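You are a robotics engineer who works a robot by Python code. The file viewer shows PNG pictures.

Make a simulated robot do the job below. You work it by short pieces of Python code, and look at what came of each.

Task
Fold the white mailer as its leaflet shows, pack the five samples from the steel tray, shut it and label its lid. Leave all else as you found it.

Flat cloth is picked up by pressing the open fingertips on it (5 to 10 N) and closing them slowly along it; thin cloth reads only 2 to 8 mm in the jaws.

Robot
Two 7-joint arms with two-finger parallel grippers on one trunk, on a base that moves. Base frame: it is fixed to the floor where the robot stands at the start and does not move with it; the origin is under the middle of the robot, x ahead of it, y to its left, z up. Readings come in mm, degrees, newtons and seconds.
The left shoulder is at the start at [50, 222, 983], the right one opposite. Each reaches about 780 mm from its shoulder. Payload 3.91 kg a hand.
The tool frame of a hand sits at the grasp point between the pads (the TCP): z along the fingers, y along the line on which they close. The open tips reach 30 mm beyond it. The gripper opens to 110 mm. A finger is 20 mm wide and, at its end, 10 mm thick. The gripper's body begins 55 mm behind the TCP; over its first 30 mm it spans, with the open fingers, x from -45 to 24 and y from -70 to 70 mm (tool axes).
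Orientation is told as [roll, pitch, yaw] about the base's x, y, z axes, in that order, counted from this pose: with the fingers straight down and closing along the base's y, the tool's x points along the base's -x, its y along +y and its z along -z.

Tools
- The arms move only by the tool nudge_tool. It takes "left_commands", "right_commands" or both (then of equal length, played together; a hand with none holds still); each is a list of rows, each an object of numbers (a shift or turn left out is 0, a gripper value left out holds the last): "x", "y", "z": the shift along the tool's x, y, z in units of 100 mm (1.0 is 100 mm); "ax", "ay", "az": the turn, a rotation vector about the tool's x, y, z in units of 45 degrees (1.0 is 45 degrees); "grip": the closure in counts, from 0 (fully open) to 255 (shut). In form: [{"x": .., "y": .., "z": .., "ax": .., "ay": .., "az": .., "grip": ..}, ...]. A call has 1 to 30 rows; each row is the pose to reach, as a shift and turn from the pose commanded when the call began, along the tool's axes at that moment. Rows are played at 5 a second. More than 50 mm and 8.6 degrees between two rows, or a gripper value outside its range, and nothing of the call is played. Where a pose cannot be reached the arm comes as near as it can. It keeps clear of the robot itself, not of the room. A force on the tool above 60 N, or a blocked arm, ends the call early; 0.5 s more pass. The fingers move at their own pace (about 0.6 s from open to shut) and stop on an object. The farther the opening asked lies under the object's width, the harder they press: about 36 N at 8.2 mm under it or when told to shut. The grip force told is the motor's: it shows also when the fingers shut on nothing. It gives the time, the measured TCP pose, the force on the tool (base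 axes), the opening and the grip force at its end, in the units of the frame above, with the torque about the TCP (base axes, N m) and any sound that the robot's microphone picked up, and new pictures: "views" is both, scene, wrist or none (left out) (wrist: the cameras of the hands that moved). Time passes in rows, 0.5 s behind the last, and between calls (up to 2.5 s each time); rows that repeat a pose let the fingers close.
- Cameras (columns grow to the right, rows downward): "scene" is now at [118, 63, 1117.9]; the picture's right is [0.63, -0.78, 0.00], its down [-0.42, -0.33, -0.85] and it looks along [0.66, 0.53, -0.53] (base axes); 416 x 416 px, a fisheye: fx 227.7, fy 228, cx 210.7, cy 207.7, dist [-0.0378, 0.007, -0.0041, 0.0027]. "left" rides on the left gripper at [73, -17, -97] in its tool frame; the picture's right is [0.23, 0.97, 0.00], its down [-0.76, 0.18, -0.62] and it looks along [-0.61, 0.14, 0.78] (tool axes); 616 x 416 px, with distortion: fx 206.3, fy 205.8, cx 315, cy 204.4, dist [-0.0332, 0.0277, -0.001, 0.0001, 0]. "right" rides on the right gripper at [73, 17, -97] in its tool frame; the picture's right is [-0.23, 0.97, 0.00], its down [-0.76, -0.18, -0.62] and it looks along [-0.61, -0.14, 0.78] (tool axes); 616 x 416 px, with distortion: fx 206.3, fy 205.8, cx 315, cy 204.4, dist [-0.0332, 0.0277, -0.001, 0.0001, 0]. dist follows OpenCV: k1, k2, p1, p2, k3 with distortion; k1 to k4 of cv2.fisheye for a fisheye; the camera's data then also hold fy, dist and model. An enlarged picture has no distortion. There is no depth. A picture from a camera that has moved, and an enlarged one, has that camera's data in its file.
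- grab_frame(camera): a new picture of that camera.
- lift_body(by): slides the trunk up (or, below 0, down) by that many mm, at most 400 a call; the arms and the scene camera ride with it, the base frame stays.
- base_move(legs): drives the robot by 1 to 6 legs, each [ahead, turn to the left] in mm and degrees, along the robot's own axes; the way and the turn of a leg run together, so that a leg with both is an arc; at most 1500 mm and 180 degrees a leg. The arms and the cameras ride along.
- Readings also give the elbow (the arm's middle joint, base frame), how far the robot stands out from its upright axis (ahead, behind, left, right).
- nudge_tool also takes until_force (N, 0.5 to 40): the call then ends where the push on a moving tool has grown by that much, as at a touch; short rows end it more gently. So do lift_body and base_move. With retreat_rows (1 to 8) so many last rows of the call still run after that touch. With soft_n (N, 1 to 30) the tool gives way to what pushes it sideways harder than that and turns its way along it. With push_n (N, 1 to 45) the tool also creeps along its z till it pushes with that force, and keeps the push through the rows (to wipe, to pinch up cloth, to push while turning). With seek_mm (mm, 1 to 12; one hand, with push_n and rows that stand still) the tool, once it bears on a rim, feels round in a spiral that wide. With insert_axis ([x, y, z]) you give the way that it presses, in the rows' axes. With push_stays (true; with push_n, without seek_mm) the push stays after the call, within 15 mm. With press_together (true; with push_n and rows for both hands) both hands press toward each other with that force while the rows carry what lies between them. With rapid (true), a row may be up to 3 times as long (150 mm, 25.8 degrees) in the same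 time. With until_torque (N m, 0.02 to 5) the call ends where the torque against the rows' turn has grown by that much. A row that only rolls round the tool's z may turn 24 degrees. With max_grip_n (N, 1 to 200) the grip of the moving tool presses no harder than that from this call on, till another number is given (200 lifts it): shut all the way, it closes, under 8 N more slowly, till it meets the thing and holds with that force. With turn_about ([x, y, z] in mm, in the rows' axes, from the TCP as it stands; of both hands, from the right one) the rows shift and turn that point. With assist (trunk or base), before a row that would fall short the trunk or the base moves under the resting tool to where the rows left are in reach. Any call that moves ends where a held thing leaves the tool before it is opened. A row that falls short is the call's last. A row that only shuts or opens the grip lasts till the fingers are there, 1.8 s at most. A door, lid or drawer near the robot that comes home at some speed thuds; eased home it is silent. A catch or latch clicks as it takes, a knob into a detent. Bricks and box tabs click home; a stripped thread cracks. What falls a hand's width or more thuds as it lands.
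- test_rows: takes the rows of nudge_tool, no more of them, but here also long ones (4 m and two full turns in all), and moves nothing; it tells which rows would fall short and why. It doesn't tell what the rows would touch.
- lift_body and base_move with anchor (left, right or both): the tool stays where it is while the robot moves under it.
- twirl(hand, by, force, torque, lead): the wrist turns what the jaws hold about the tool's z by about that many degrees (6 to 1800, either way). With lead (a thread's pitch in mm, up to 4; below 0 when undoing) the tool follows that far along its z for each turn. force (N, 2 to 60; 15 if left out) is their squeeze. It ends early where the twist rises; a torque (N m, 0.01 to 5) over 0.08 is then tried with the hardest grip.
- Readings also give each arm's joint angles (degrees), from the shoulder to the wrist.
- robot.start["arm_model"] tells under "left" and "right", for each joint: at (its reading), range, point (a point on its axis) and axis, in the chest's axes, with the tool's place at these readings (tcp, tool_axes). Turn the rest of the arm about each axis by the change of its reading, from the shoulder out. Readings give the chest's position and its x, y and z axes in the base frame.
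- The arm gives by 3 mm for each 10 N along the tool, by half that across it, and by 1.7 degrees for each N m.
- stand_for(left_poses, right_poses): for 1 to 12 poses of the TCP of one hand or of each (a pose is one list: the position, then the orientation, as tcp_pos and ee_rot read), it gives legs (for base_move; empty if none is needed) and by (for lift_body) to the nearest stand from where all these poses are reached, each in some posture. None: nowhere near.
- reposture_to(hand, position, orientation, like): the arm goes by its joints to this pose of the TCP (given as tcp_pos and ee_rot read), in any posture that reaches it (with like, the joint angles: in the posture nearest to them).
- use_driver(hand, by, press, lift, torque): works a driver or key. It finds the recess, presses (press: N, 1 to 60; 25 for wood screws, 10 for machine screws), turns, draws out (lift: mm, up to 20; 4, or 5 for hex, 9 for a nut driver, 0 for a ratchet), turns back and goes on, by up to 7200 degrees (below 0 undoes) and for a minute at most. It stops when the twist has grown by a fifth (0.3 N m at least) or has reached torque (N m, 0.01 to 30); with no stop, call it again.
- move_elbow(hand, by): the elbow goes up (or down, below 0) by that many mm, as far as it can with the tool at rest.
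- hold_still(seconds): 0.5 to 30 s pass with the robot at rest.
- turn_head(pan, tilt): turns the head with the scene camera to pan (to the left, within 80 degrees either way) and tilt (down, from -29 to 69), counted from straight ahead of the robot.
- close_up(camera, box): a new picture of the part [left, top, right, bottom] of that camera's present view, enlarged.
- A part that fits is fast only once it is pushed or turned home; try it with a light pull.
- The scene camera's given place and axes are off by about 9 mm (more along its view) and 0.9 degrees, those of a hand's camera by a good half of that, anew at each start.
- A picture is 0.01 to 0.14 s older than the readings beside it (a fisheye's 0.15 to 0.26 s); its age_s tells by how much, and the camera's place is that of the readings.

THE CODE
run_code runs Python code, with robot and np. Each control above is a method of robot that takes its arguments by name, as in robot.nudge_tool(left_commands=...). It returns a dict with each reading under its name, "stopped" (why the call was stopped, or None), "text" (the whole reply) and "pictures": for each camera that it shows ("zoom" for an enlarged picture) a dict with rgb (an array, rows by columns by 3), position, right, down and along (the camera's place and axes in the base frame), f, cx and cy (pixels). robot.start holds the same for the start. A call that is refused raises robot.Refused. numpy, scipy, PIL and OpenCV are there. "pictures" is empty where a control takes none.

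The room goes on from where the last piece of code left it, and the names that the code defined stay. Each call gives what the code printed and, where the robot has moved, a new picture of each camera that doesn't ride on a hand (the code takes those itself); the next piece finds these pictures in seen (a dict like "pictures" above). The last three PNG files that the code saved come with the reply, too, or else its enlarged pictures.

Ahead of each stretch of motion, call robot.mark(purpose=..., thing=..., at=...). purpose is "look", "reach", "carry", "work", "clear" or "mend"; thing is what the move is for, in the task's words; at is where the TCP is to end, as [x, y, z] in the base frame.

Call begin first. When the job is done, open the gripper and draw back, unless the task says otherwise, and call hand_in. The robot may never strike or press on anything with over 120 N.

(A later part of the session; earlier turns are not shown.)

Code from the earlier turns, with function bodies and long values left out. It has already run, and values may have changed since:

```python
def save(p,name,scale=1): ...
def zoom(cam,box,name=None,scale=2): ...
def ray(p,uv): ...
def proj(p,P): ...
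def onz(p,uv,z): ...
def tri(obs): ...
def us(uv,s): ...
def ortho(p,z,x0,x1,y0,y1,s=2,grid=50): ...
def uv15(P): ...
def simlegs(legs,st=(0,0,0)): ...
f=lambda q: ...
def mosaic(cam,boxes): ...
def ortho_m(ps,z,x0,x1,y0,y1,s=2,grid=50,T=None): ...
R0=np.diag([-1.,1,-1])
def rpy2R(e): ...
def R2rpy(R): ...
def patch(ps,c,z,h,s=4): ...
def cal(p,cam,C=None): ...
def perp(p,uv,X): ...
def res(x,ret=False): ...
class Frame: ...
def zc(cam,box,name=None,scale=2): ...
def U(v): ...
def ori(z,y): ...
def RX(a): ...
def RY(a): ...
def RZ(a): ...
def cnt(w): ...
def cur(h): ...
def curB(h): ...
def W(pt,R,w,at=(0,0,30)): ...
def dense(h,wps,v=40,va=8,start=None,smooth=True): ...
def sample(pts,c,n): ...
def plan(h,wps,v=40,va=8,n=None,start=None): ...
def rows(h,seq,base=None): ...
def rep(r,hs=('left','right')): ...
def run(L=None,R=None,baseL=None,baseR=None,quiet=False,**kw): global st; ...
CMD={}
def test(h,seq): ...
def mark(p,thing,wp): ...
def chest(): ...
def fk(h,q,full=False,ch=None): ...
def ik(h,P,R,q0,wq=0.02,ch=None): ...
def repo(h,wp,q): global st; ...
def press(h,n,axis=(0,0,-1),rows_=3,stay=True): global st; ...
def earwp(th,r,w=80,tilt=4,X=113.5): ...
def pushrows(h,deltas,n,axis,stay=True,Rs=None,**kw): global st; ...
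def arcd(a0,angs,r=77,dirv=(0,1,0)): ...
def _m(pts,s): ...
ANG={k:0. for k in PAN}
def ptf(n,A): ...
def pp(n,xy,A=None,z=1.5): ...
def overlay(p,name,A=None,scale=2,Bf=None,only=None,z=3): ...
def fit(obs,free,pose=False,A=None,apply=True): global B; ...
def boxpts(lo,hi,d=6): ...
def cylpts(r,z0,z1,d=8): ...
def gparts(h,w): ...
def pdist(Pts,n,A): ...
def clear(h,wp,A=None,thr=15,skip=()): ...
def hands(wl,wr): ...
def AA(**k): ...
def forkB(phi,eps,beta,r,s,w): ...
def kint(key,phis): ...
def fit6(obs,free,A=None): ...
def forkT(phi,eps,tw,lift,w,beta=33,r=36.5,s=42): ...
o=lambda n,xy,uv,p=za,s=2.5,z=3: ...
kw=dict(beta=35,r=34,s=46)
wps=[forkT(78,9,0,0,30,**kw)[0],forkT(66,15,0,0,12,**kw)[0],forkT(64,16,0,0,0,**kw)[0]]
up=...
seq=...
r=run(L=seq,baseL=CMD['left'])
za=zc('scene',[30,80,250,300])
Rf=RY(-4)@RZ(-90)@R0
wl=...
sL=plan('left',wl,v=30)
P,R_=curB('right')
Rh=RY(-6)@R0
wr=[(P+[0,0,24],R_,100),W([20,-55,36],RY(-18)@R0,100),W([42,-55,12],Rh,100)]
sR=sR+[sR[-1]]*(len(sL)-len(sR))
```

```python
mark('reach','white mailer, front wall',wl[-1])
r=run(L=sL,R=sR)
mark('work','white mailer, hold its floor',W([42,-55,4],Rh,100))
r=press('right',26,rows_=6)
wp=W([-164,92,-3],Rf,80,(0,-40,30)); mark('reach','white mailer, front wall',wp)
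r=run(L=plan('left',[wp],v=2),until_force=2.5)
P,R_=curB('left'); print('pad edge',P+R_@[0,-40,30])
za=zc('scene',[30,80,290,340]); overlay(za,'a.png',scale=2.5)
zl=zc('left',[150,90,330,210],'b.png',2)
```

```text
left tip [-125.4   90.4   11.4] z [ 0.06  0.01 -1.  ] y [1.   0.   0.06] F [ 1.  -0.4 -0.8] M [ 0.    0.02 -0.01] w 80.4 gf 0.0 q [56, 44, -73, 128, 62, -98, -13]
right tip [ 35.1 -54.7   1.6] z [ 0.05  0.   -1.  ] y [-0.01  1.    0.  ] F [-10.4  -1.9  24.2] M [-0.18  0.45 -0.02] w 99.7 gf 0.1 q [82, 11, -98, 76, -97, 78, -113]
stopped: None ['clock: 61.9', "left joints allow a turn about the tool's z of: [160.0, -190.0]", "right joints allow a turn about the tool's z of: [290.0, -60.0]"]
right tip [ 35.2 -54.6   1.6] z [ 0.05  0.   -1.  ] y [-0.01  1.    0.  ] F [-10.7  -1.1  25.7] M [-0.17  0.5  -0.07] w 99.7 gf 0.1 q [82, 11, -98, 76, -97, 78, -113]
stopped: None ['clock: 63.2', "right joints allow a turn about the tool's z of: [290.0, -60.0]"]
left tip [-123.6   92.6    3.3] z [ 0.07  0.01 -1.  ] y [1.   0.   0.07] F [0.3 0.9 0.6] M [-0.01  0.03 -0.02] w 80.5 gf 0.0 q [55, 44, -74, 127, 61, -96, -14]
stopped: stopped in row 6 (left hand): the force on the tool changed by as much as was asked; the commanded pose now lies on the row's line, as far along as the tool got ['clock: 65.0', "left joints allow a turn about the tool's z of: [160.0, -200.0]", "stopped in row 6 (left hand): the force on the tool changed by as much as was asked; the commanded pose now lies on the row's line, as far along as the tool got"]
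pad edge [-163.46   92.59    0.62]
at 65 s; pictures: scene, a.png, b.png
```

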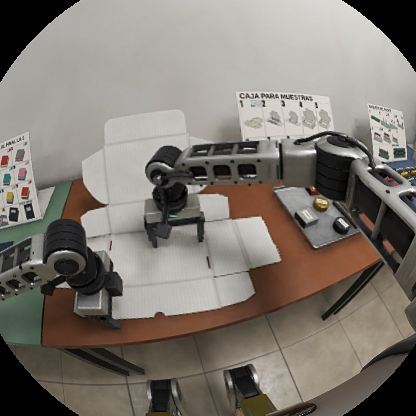

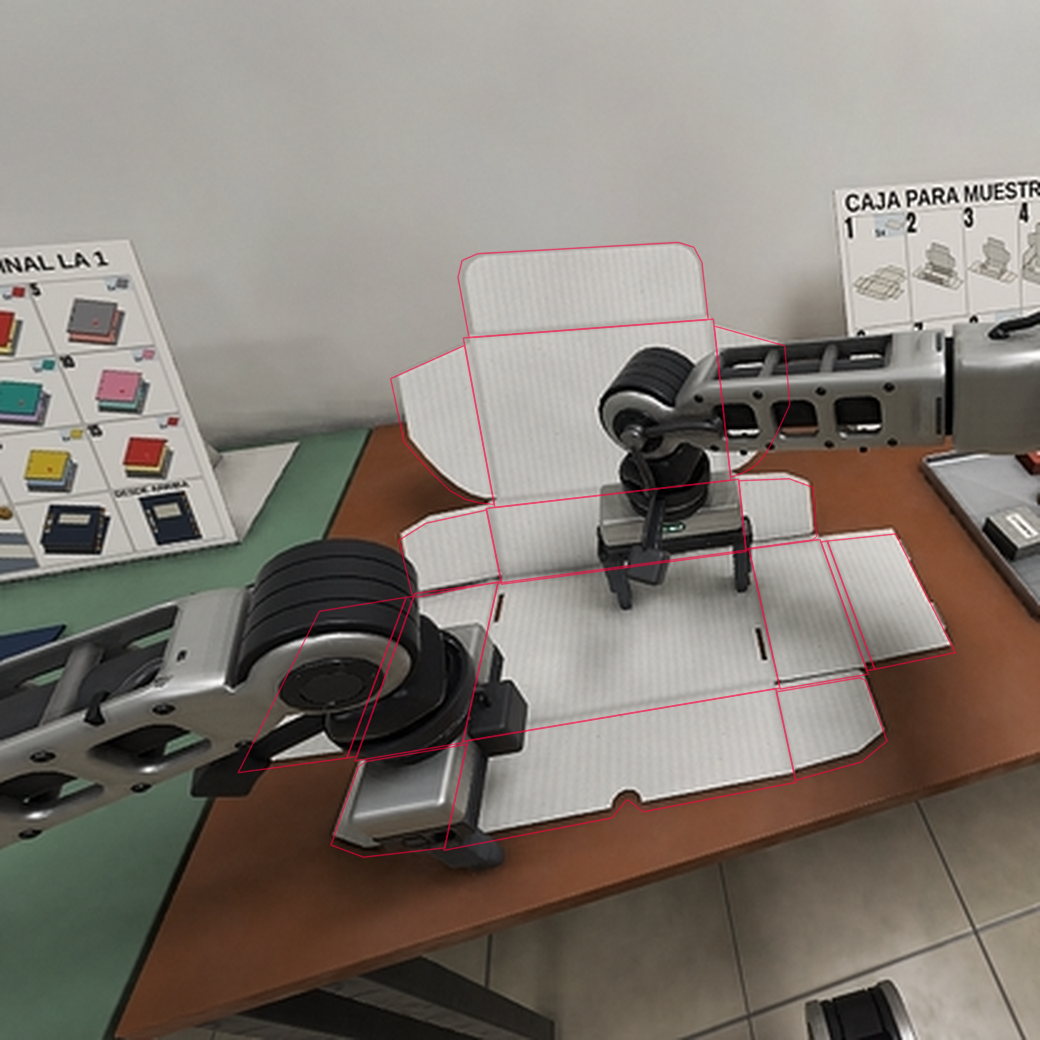

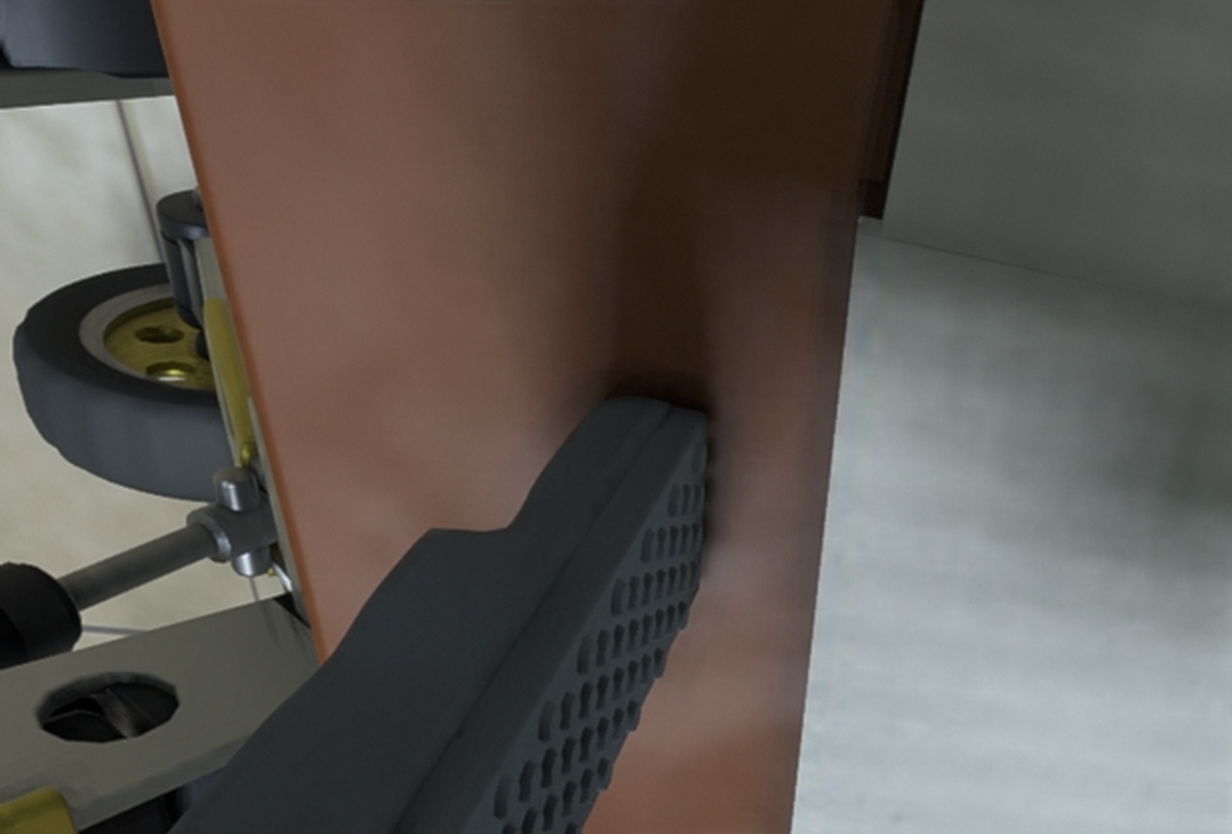

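```python
o=lambda n,xy,uv,p=za,s=2.5,z=3:(p,n,xy,z,us(uv,s))
ob=[o('floor',(43,119.5),(499,607)),o('floor',(-43,-119.5),(761,644)),o('floor',(-83,-124),(776,685)),o('inR',(-76,-287),(948,645)),o('inR',(76,-287),(890,529)),o('front',(-159,-123),(794,772)),o('eFR',(-141.5,-200),(884,736)),o('front',(-159,123),(857,217),zl,2),
o('lid',(317.5,115),(471,339)),o('wL',(287,183),(400,378)),o('back',(160,115),(495,500)),o('eBL',(141.5,200),(402,535))]
fit(ob,['back','eBL'],pose=True)
P,R_=curB('left'); e=P+R_@[0,-40,30]; print('pad edge',e)
d0=np.array([-161.0-e[0],0,0])
mark('work','white mailer, front wall',W([-20,92,25],Rf,80,(0,-40,30)))
D,ax=arcd(0,[1.5,3,6,10,15,20,20],77.5,(-1,0,0))
r=pushrows('left',[d0/2,d0,d0,d0,d0,d0]+[d0+d for d in D],11,(1,0,-0.1))
P,R_=curB('left'); print('pad edge',P+R_@[0,-40,30]); rep(r,['right'])
zl=zc('left',[150,70,400,240],'b.png',2)
za=zc('scene',[50,200,270,380],'a.png',2.5)
```

```text
{'back': 54.6, 'eBL': 12.9} pose [607.7  542.86] 11.51 res [1.5 0.3 2.1 2.2 1.7 1.1 2.6 0.6 0.3 0.5 1.4 1.9]
pad edge [-169.03   92.15    0.62]
left tip [-103.9   93.8   26.3] z [ 0.06  0.01 -1.  ] y [ 1.   -0.01  0.06] F [-7.2  4.6 -2.8] M [ 0.15  0.1  -0.23] w 81.4 gf 3.9 q [58, 42, -71, 123, 66, -99, -17]
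stopped: None ['clock: 67.9', "left joints allow a turn about the tool's z of: [160.0, -200.0]"]
pad edge [-143.87   94.31   23.95]
right tip [ 34.7 -57.3   3.3] z [ 0.06  0.   -1.  ] y [0.01 1.   0.  ] F [-1.3 -1.8 24.6] M [-0.23  0.2  -0.32] w 100.2 gf 0.0 q [82, 11, -98, 75, -98, 77, -113]
stopped: None ['clock: 67.9', "left joints allow a turn about the tool's z of: [160.0, -200.0]"]
at 68 s; pictures: scene, b.png, a.png
```

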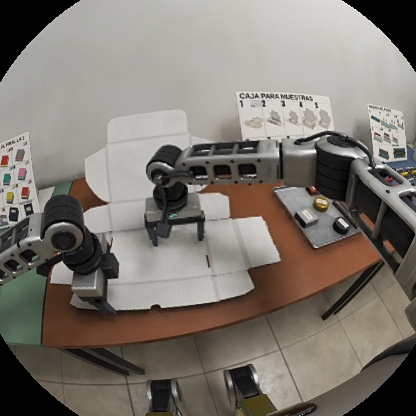

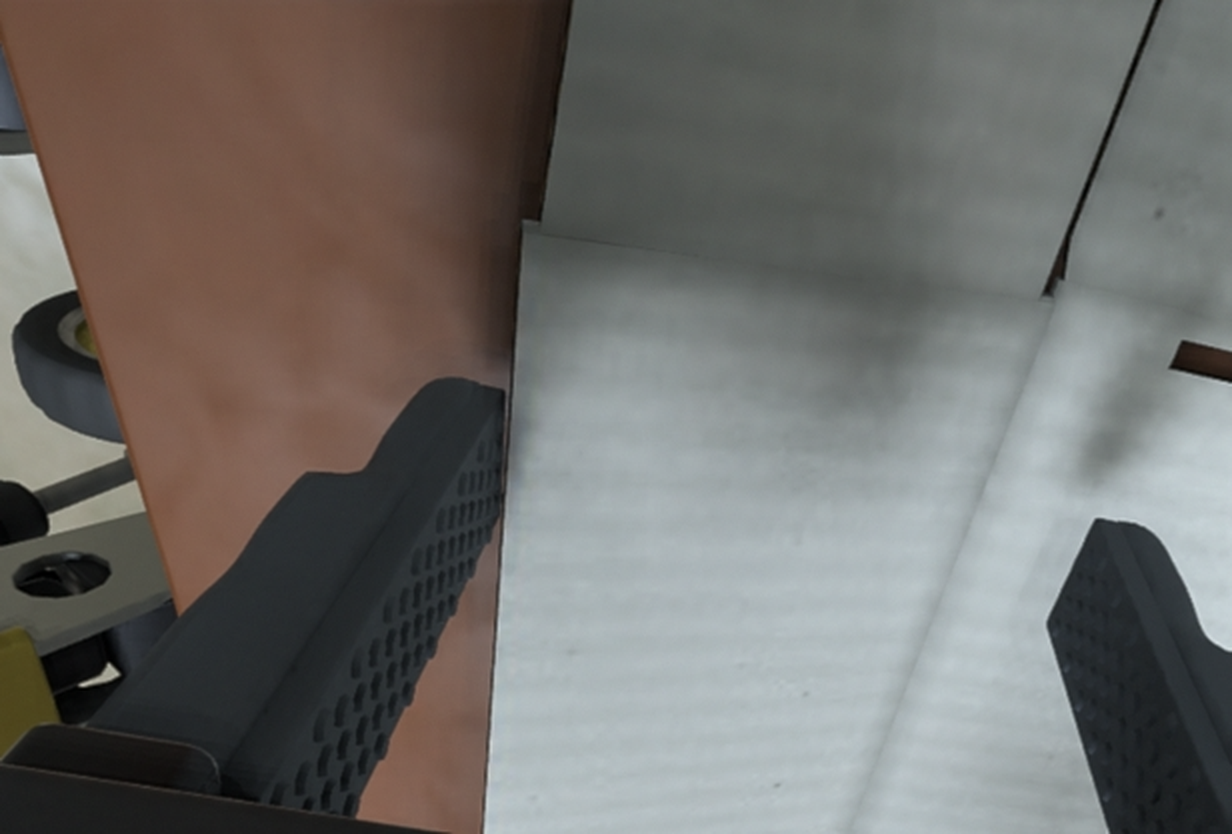

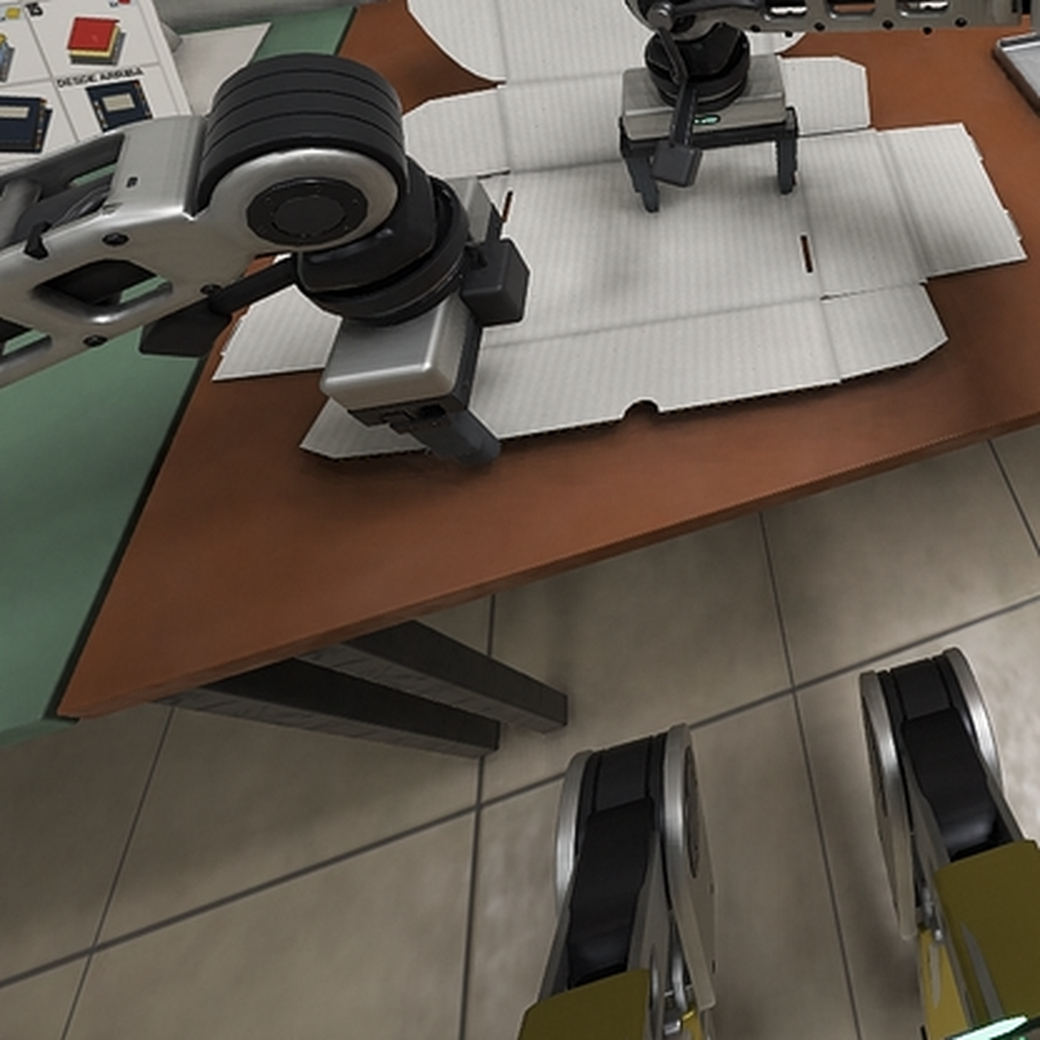

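```python
o=lambda n,xy,uv,p=za,s=2.5,z=3:(p,n,xy,z,us(uv,s))
ob=[o('floor',(43,119.5),(508,206)),o('floor',(-43,-119.5),(807,254)),o('floor',(-83,-124),(821,298)),o('inR',(-76,-287),(1027,258)),o('inR',(76,-287),(962,123)),o('inL',(-76,287),(212,379)),o('front',(-159,-123),(840,380)),o('eFR',(-141.5,-200),(947,340)),o('eFL',(-141.5,200),(300,446)),o('front',(-159,123),(524,222),zl,2),o('floor',(-83,124),(1047,294),zl,2),
o('back',(160,115),(505,81))]
a,b,Rr,tt=fit6(ob,['front','back'],AA(front=12))
fit(ob,['front','back'],pose=True)
P,R_=curB('left'); print('pad edge',P+R_@[0,-40,30],pp('front',(-159,92)))
```

```text
{'front': 17.7, 'back': 54.4} shift [ 7.01 -1.13  0.72] rot [ 0.11 -0.6  -1.19] res [1.4 0.8 0.5 0.8 0.6 0.5 0.3 0.7 0.4 0.6 0.8 1.3]
{'front': 16.8, 'back': 55.0} pose [614.97 543.24] 10.28 res [0.9 0.8 0.5 0.4 0.  0.2 0.1 0.5 0.5 0.7 1.  2.6]
pad edge [-153.08   92.13   23.95] [-155.67   92.     23.96]
at 68 s; pictures: none, as the robot has not moved
```

```python
D,ax=arcd(17,[21,26,31,36,41,46,50],78,(-1,0,0))
r=pushrows('left',D,8,ax)
P,R_=curB('left'); print('pad edge',P+R_@[0,-40,30])
if np.linalg.norm(r['left_contact_force'])>3:
    D,ax=arcd(50,[55,61,67,73,79,85,90],78,(-1,0,0))
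    r=pushrows('left',D,7,ax)
    P,R_=curB('left'); print('pad edge',P+R_@[0,-40,30])
rep(r,['right'])
zl=zc('left',[120,50,480,290],'b.png',2)
za=zc('scene',[50,170,280,380]); overlay(za,'a.png',AA(front=90),2.5)
```

```text
left tip [-86.6  92.   64.2] z [ 0.06  0.01 -1.  ] y [1.   0.01 0.06] F [-3.7  0.7 -0.2] M [-0.    0.11 -0.09] w 80.9 gf 2.7 q [64, 40, -68, 119, 71, -102, -20]
stopped: None ['clock: 69.7', "left joints allow a turn about the tool's z of: [150.0, -190.0]"]
pad edge [-126.5    91.57   61.71]
left tip [-35.7  92.3  77.6] z [ 0.06  0.   -1.  ] y [1.   0.01 0.06] F [-4.1 -0.1 -1. ] M [-0.02  0.06 -0.01] w 80.8 gf 1.9 q [67, 36, -67, 106, 72, -102, -27]
stopped: None ['clock: 71.5', "left joints allow a turn about the tool's z of: [140.0, -200.0]"]
pad edge [-75.62  91.71  75.11]
right tip [ 29.2 -55.8   3.3] z [ 0.06  0.   -1.  ] y [-0.01  1.    0.  ] F [ 1.  -1.3 25. ] M [-0.26  0.19 -0.37] w 100.2 gf 0.1 q [82, 11, -98, 75, -98, 77, -112]
stopped: None ['clock: 71.5', "left joints allow a turn about the tool's z of: [140.0, -200.0]"]
at 72 s; pictures: scene, b.png, a.png
```

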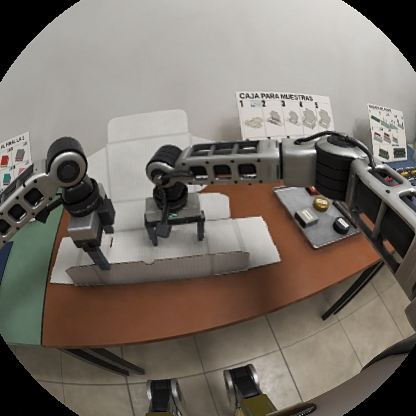

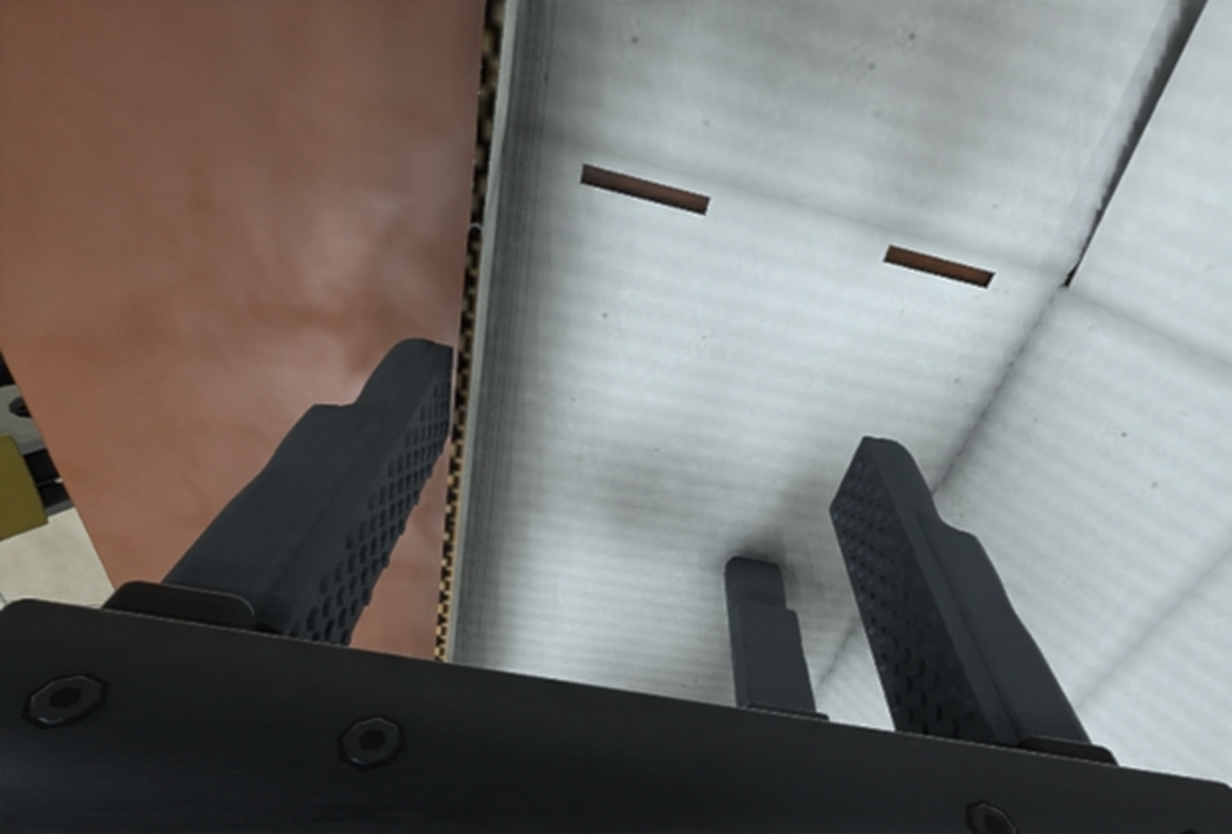

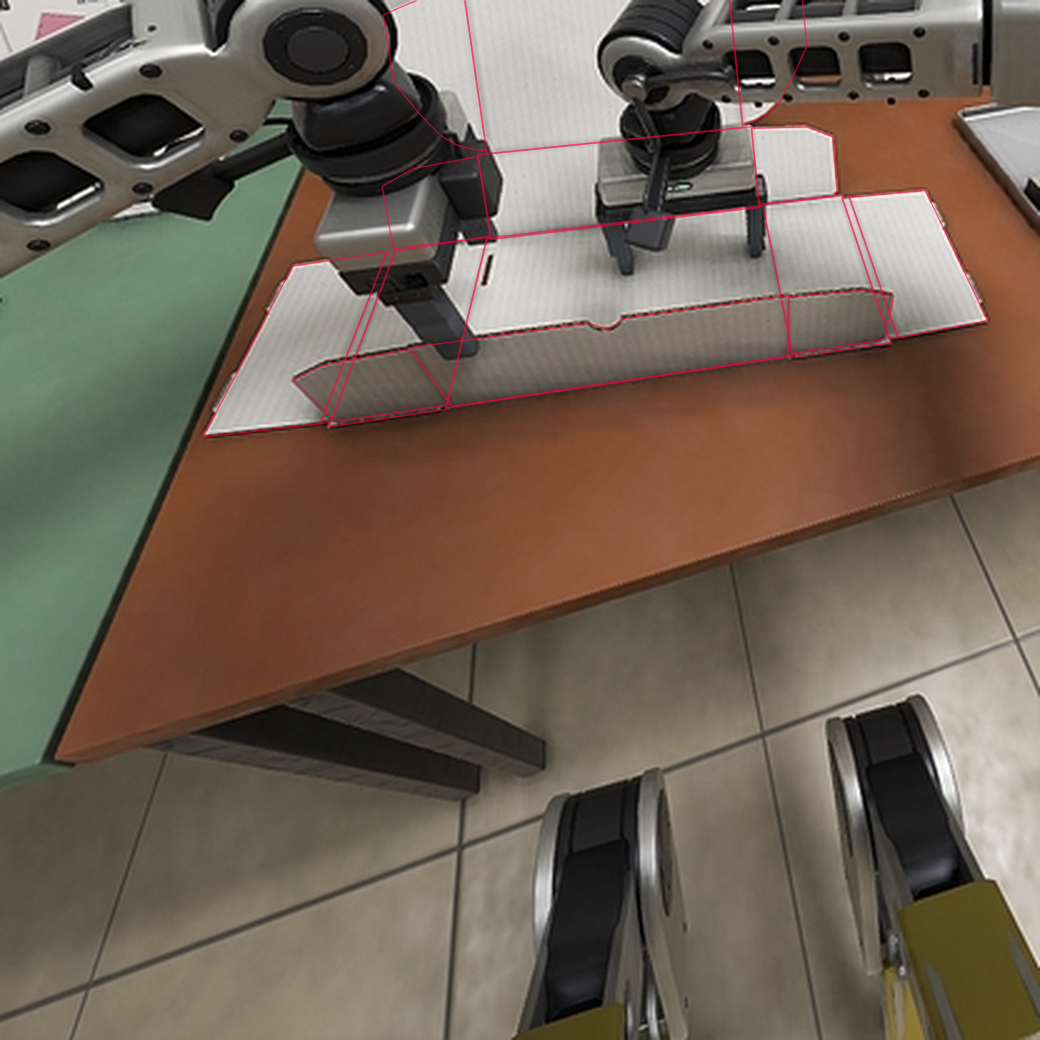

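```python
def fw(phi,r,w=80,Y=92): return W(pp('front',(-81.5-r,Y),AA(front=phi),z=0),Rf,w,(0,-w/2,30))
seq=[fw(p,np.interp(p,[92,120,170],[73,69,67])) for p in (97,104,111,118,125,132,139,146,152,158,163,167,167,167)]
print(clear('left',seq[-1],AA(front=167)),hands(seq[-1],(*curB('right'),100)))
r=run(L=seq); print(r.get('left_mean force')); rep(r,['right'])
P,R_=curB('left'); print('pad edge',P+R_@[0,-40,30],pp('front',(-81.5-67,92),AA(front=167),z=0))
zl=zc('left',[120,50,480,290],'b.png',2)
za=zc('scene',[50,170,280,380]); overlay(za,'a.png',AA(front=167),2.5)
```

```text
['f-/floor 14', 'f-/front 0'] 35.408198276080526
left tip [24.9 89.  28.5] z [ 0.06 -0.   -1.  ] y [ 1.   -0.    0.06] F [-4.5 -0.6 12. ] M [ 0.18  0.64 -0.02] w 80.9 gf 2.5 q [66, 30, -69, 88, 66, -95, -39]
stopped: None ['clock: 74.6', "left joints allow a turn about the tool's z of: [130.0, -230.0]"]
[-7.91, 0.7, 19.32]
right tip [ 29.2 -55.8   3.3] z [ 0.06  0.   -1.  ] y [-0.01  1.    0.  ] F [ 0.2 -0.4 25.8] M [-0.29  0.19 -0.39] w 100.3 gf 0.1 q [82, 11, -98, 75, -98, 77, -113]
stopped: None ['clock: 74.6', "left joints allow a turn about the tool's z of: [130.0, -230.0]"]
pad edge [-15.07  89.12  26.31] [-16.55  92.    18.03]
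at 75 s; pictures: scene, b.png, a.png
```

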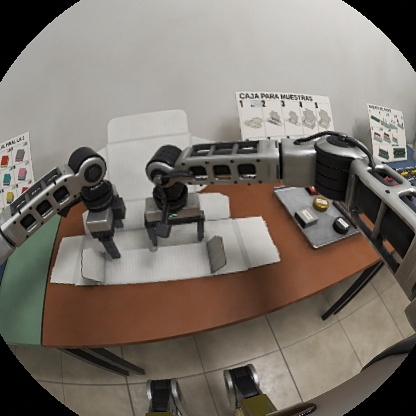

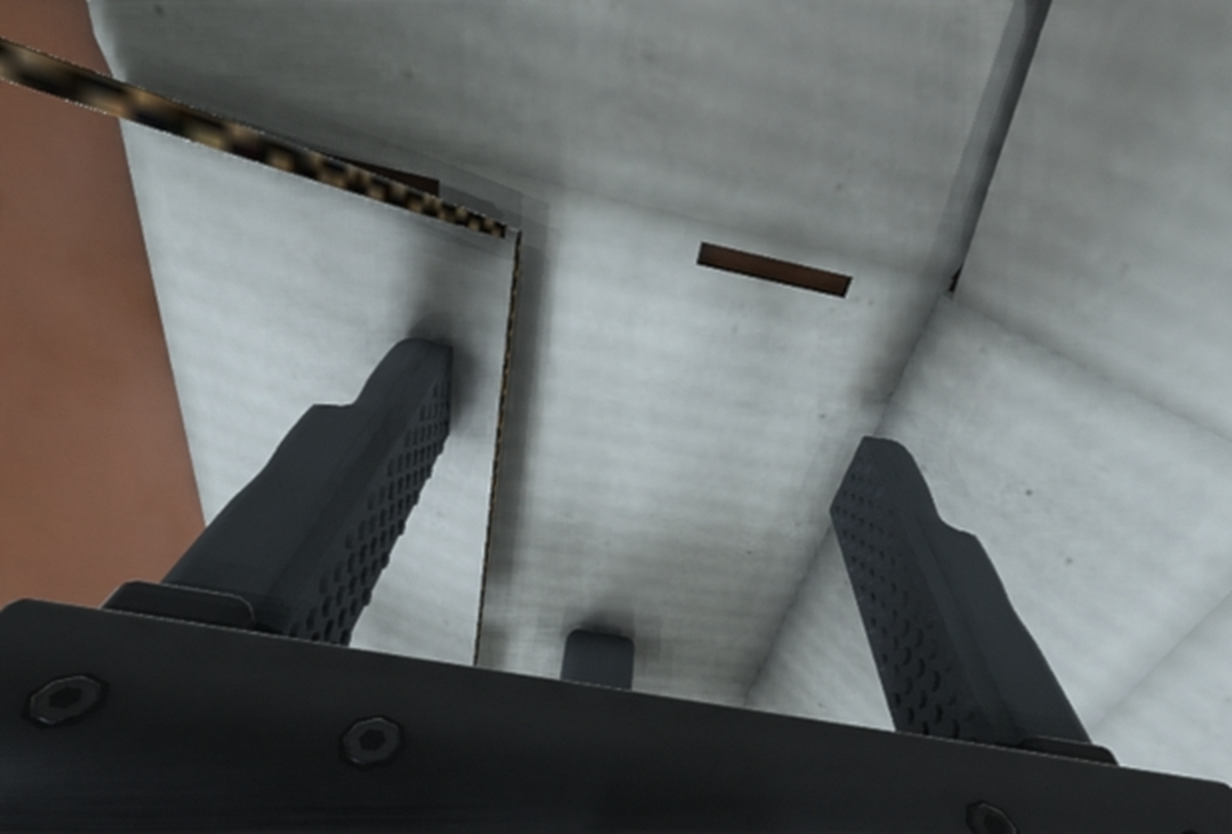

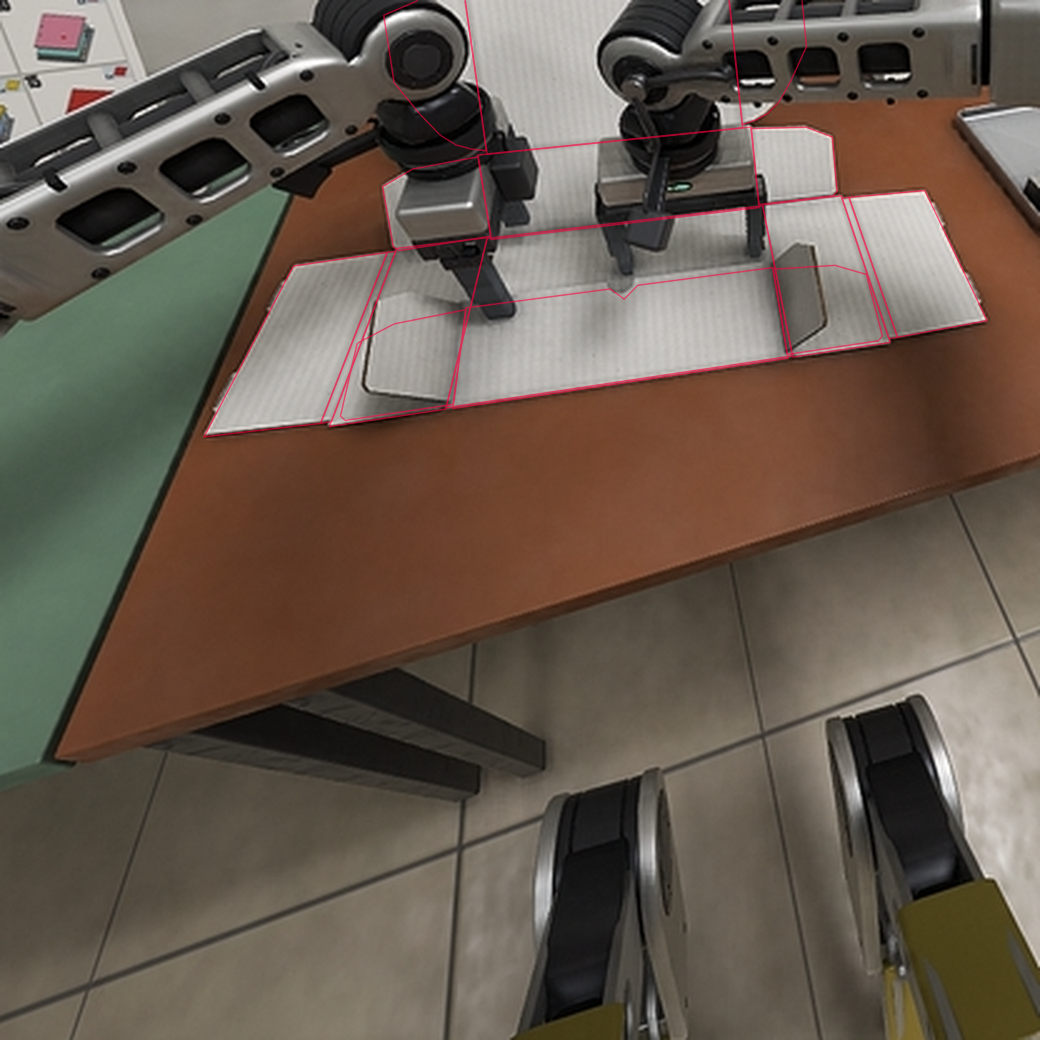

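```python
seq=[fw(p,np.interp(p,[60,120,170],[66,68,67])) for p in (158,148,137,125,112,100,88,76,66,62,62)]
mark('clear','white mailer, front wall',seq[-1])
r=run(L=seq,baseL=CMD['left']); print(r.get('left_mean force'))
P,R_=curB('left'); print('pad edge',P+R_@[0,-40,30])
zl=zc('left',[120,20,510,290],'b.png',2)
za=zc('scene',[50,170,280,380]); overlay(za,'a.png',AA(front=75),2.5)
```

```text
left tip [-73.   92.6  62.1] z [ 0.08 -0.01 -1.  ] y [1.   0.   0.08] F [-0.7  0.3 -0.7] M [-0.01 -0.03 -0.03] w 80.2 gf 0.1 q [63, 40, -66, 116, 69, -102, -23]
stopped: None ['clock: 77.3', "left joints allow a turn about the tool's z of: [150.0, -200.0]"]
None
pad edge [-112.84   92.46   58.82]
at 77 s; pictures: scene, b.png, a.png
```

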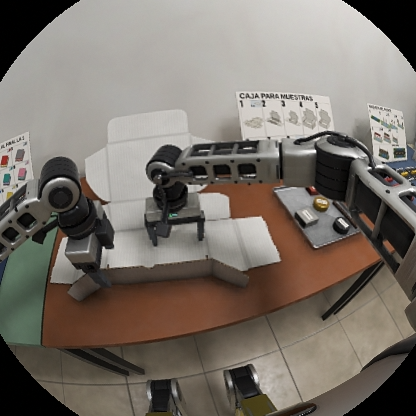

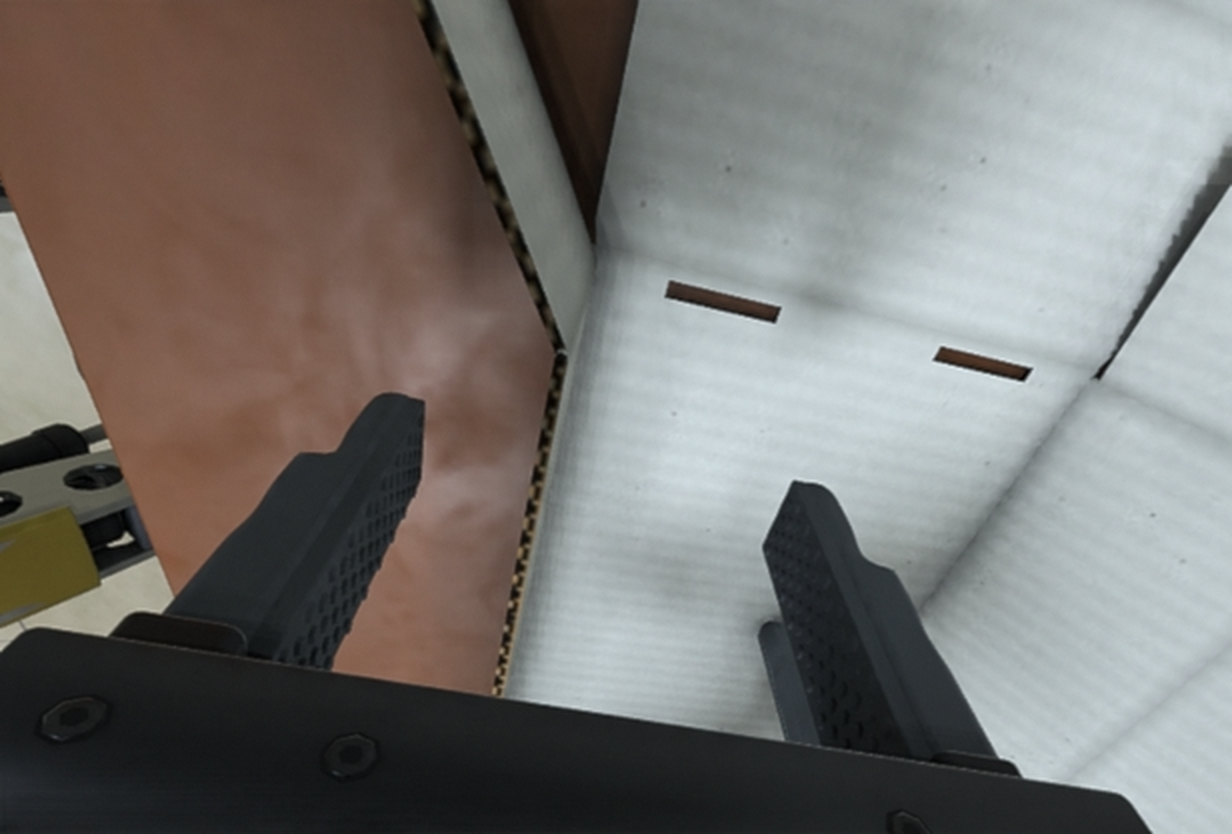

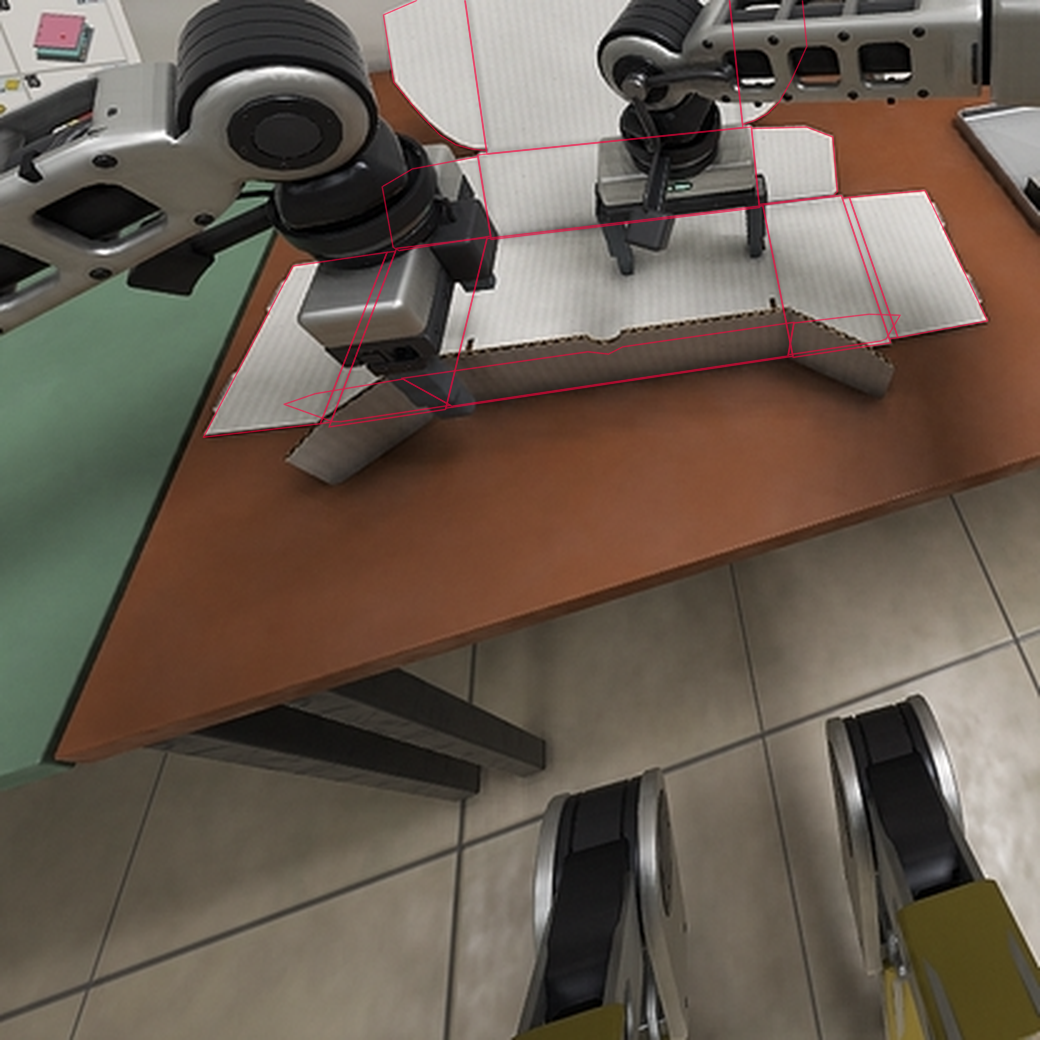

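```python
o=lambda n,xy,uv,p=za,s=2.5,z=1.5:(p,n,xy,z,us(uv,s))
ob=[o('front',(-159,-123),(786,308)),o('front',(-148.5,0),(602,341)),o('front',(-159,123),(561,352),zl,2),o('eFL',(-141.5,200),(288,459)),o('eFL',(-84.5,196),(334,484)),o('eFR',(-141.5,-200),(891,367)),o('eFR',(-84.5,-196),(878,397))]
fit(ob,['front','eFL','eFR'],A=AA(front=83,eFL=-35,eFR=-35))
zb=zc('scene',[70,90,240,260]); overlay(zb,'a.png',scale=2.5)
```

```text
{'front': 83.9, 'eFL': -33.7, 'eFR': -35.6} pose [614.97 543.24] 10.28 res [3.3 3.9 2.8 1.2 4.2 2.5 0.8]
at 77 s; pictures: a.png
```

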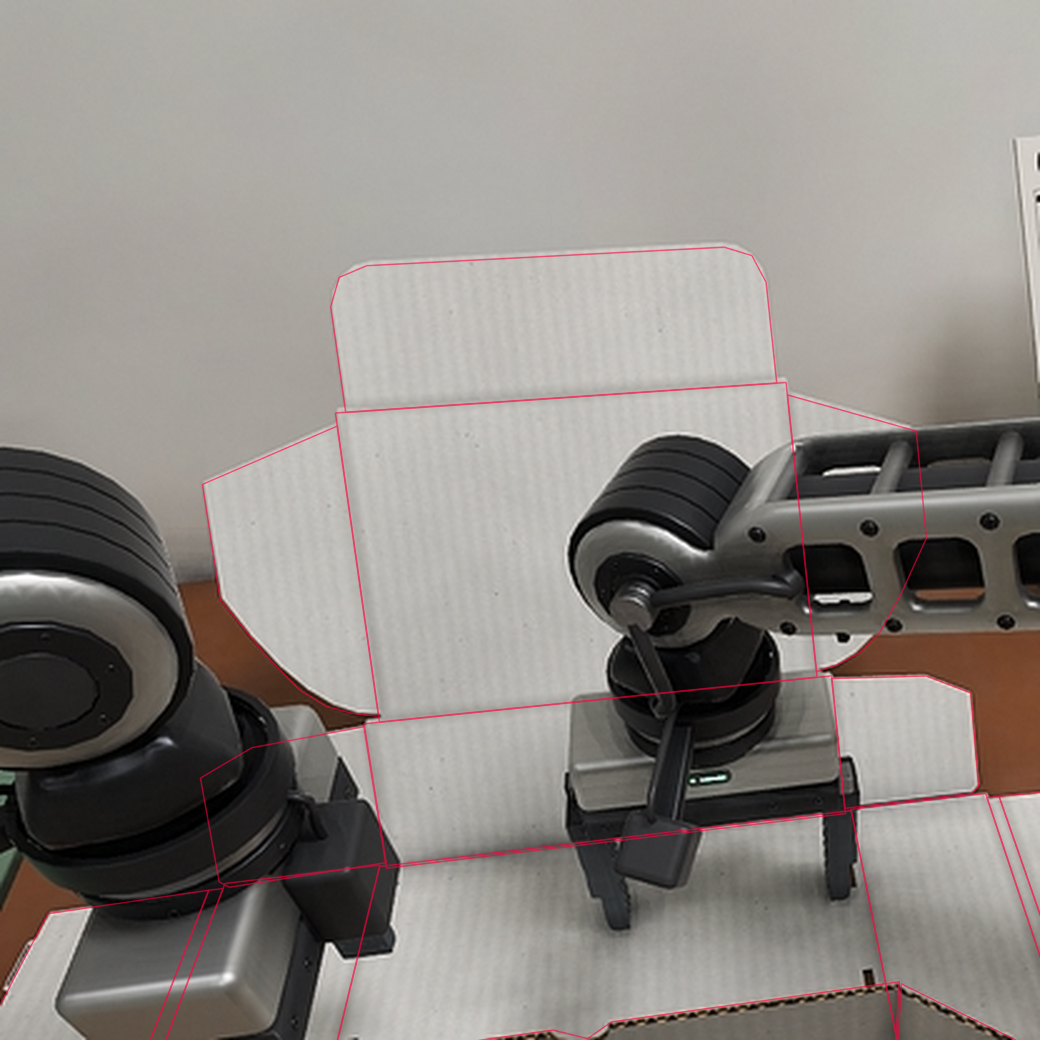

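```python
def fear(eps,r,Z=24,wmin=0,s=1):
    "far finger circles the front ear's hinge; the near finger backs the wall"
    e=np.radians(eps); er=np.array([np.sin(e),np.cos(e)]); no=np.array([-np.cos(e),np.sin(e)])
    c=np.array([-85.,123])+r*er+no*(1.5+6*abs(no[0])+10*abs(no[1]))
    xf=c[0]-5; xn=min(-87.5,xf-wmin); w=xf-xn
    return W([xf,c[1],Z],Rf,w,(0,w/2,30))
f0=fear(-52,54,wmin=8)
wl=[W([-113,98,90],Rf,60,(0,-30,30)),W([-132,132,90],Rf,16,(0,8,30)),(f0[0]+[0,0,40],Rf,8),f0]
sA=plan('left',wl,v=25)
EP=[-38,-24,-10,4,18,32,46,60,74,88,102,116,130,142,152,160,165,165]
sB=[fear(e,np.interp(e,[-40,60,165],[54,50,52]),wmin=8) for e in EP]
for s_ in sA: print(clear('left',s_,thr=7))
for e,s_ in zip(EP,sB): print(e,(s_[0]+30*s_[1][:,2]).round(),round(s_[2]),clear('left',s_,AA(eFL=e),thr=5),round(hands(s_,(*curB('right'),100))))
test('left',sA+sB)
```

```text
[]
[]
[]
[]
[]
[]
[]
-38 [-137.  158.   24.] 8 ['f+/eFL 0'] 126
-24 [-126.  167.   24.] 8 ['f+/eFL 0'] 127
-10 [-112.  173.   24.] 8 ['f+/eFL 0'] 127
4 [-99. 176.  24.] 8 ['f+/eFL 0'] 124
18 [-88. 175.  24.] 8 ['f+/eFL 0'] 121
32 [-80. 173.  23.] 15 ['f+/eFL 0'] 117
46 [-75. 167.  23.] 25 ['f+/eFL 0'] 111
60 [-70. 159.  23.] 34 ['f+/eFL 0'] 103
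74 [-66. 149.  23.] 42 ['f+/eFL 0'] 92
88 [-64. 136.  22.] 48 ['f+/eFL 0', 'f-/front 3', 'f-/eFL 2'] 80
102 [-63. 125.  22.] 50 ['f+/eFL 0', 'f-/front 0', 'f-/eFL 2'] 69
116 [-63. 112.  22.] 49 ['f+/eFL 0', 'f-/front 0', 'f-/eFL 2'] 57
130 [-65. 100.  22.] 45 ['f+/eFL 0', 'f-/front 0'] 45
142 [-68.  90.  23.] 39 ['f+/eFL 0', 'f-/front 0'] 35
152 [-71.  83.  23.] 32 ['f+/eFL 0', 'f-/front 0'] 29
160 [-75.  78.  23.] 25 ['f+/eFL 0', 'f-/front 0'] 26
165 [-77.  75.  23.] 21 ['f+/eFL 0', 'f-/front 0'] 25
165 [-77.  75.  23.] 21 ['f+/eFL 0', 'f-/front 0'] 25
left every row is in reach
at 77 s; pictures: scene
```

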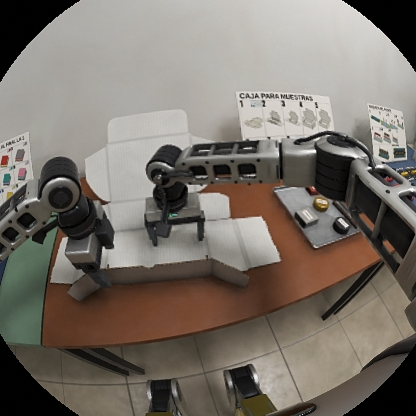

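```python
def fear(eps,r,Z=24,wmin=8):
    e=np.radians(eps); er=np.array([np.sin(e),np.cos(e)]); no=np.array([-np.cos(e),np.sin(e)])
    c=np.array([-85.,123])+r*er+no*(1.5+6*abs(no[0])+10*abs(no[1]))
    xf=c[0]-5; xn=min(np.interp(eps,[102,130],[-92,-87]),xf-wmin); w=xf-xn
    return W([xf,c[1],Z],Rf,w,(0,w/2,30))
sB=[fear(e,np.interp(e,[-40,60,165],[54,50,52])) for e in EP+[165]]
mark('reach','white mailer, front left ear',f0)
r=run(L=sA)
mark('work','white mailer, front left ear',sB[-1])
r=run(L=sB); print(r.get('left_mean force'))
zl=zc('left',[120,20,510,290],'b.png',2)
za=zc('scene',[50,170,280,380]); overlay(za,'a.png',AA(eFL=165),2.5)
```

```text
left tip [-144.5  146.8   23.1] z [ 0.07  0.   -1.  ] y [1.   0.   0.07] F [ 0.   0.7 -0.5] M [-0.01 -0.05 -0.01] w 9.0 gf 0.0 q [59, 57, -74, 132, 67, -92, -21]
stopped: None ['clock: 79.6', "left joints allow a turn about the tool's z of: [150.0, -200.0]"]
left tip [-75.7  73.3  24.8] z [ 0.07 -0.   -1.  ] y [1.   0.   0.07] F [ 0.6 -0.1  0.3] M [-0.01 -0.03  0.01] w 19.6 gf 0.8 q [64, 38, -75, 114, 67, -95, -20]
stopped: None ['clock: 83.8', "left joints allow a turn about the tool's z of: [150.0, -200.0]"]
[0.52, 0.35, 0.32]
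at 84 s; pictures: scene, b.png, a.png
```

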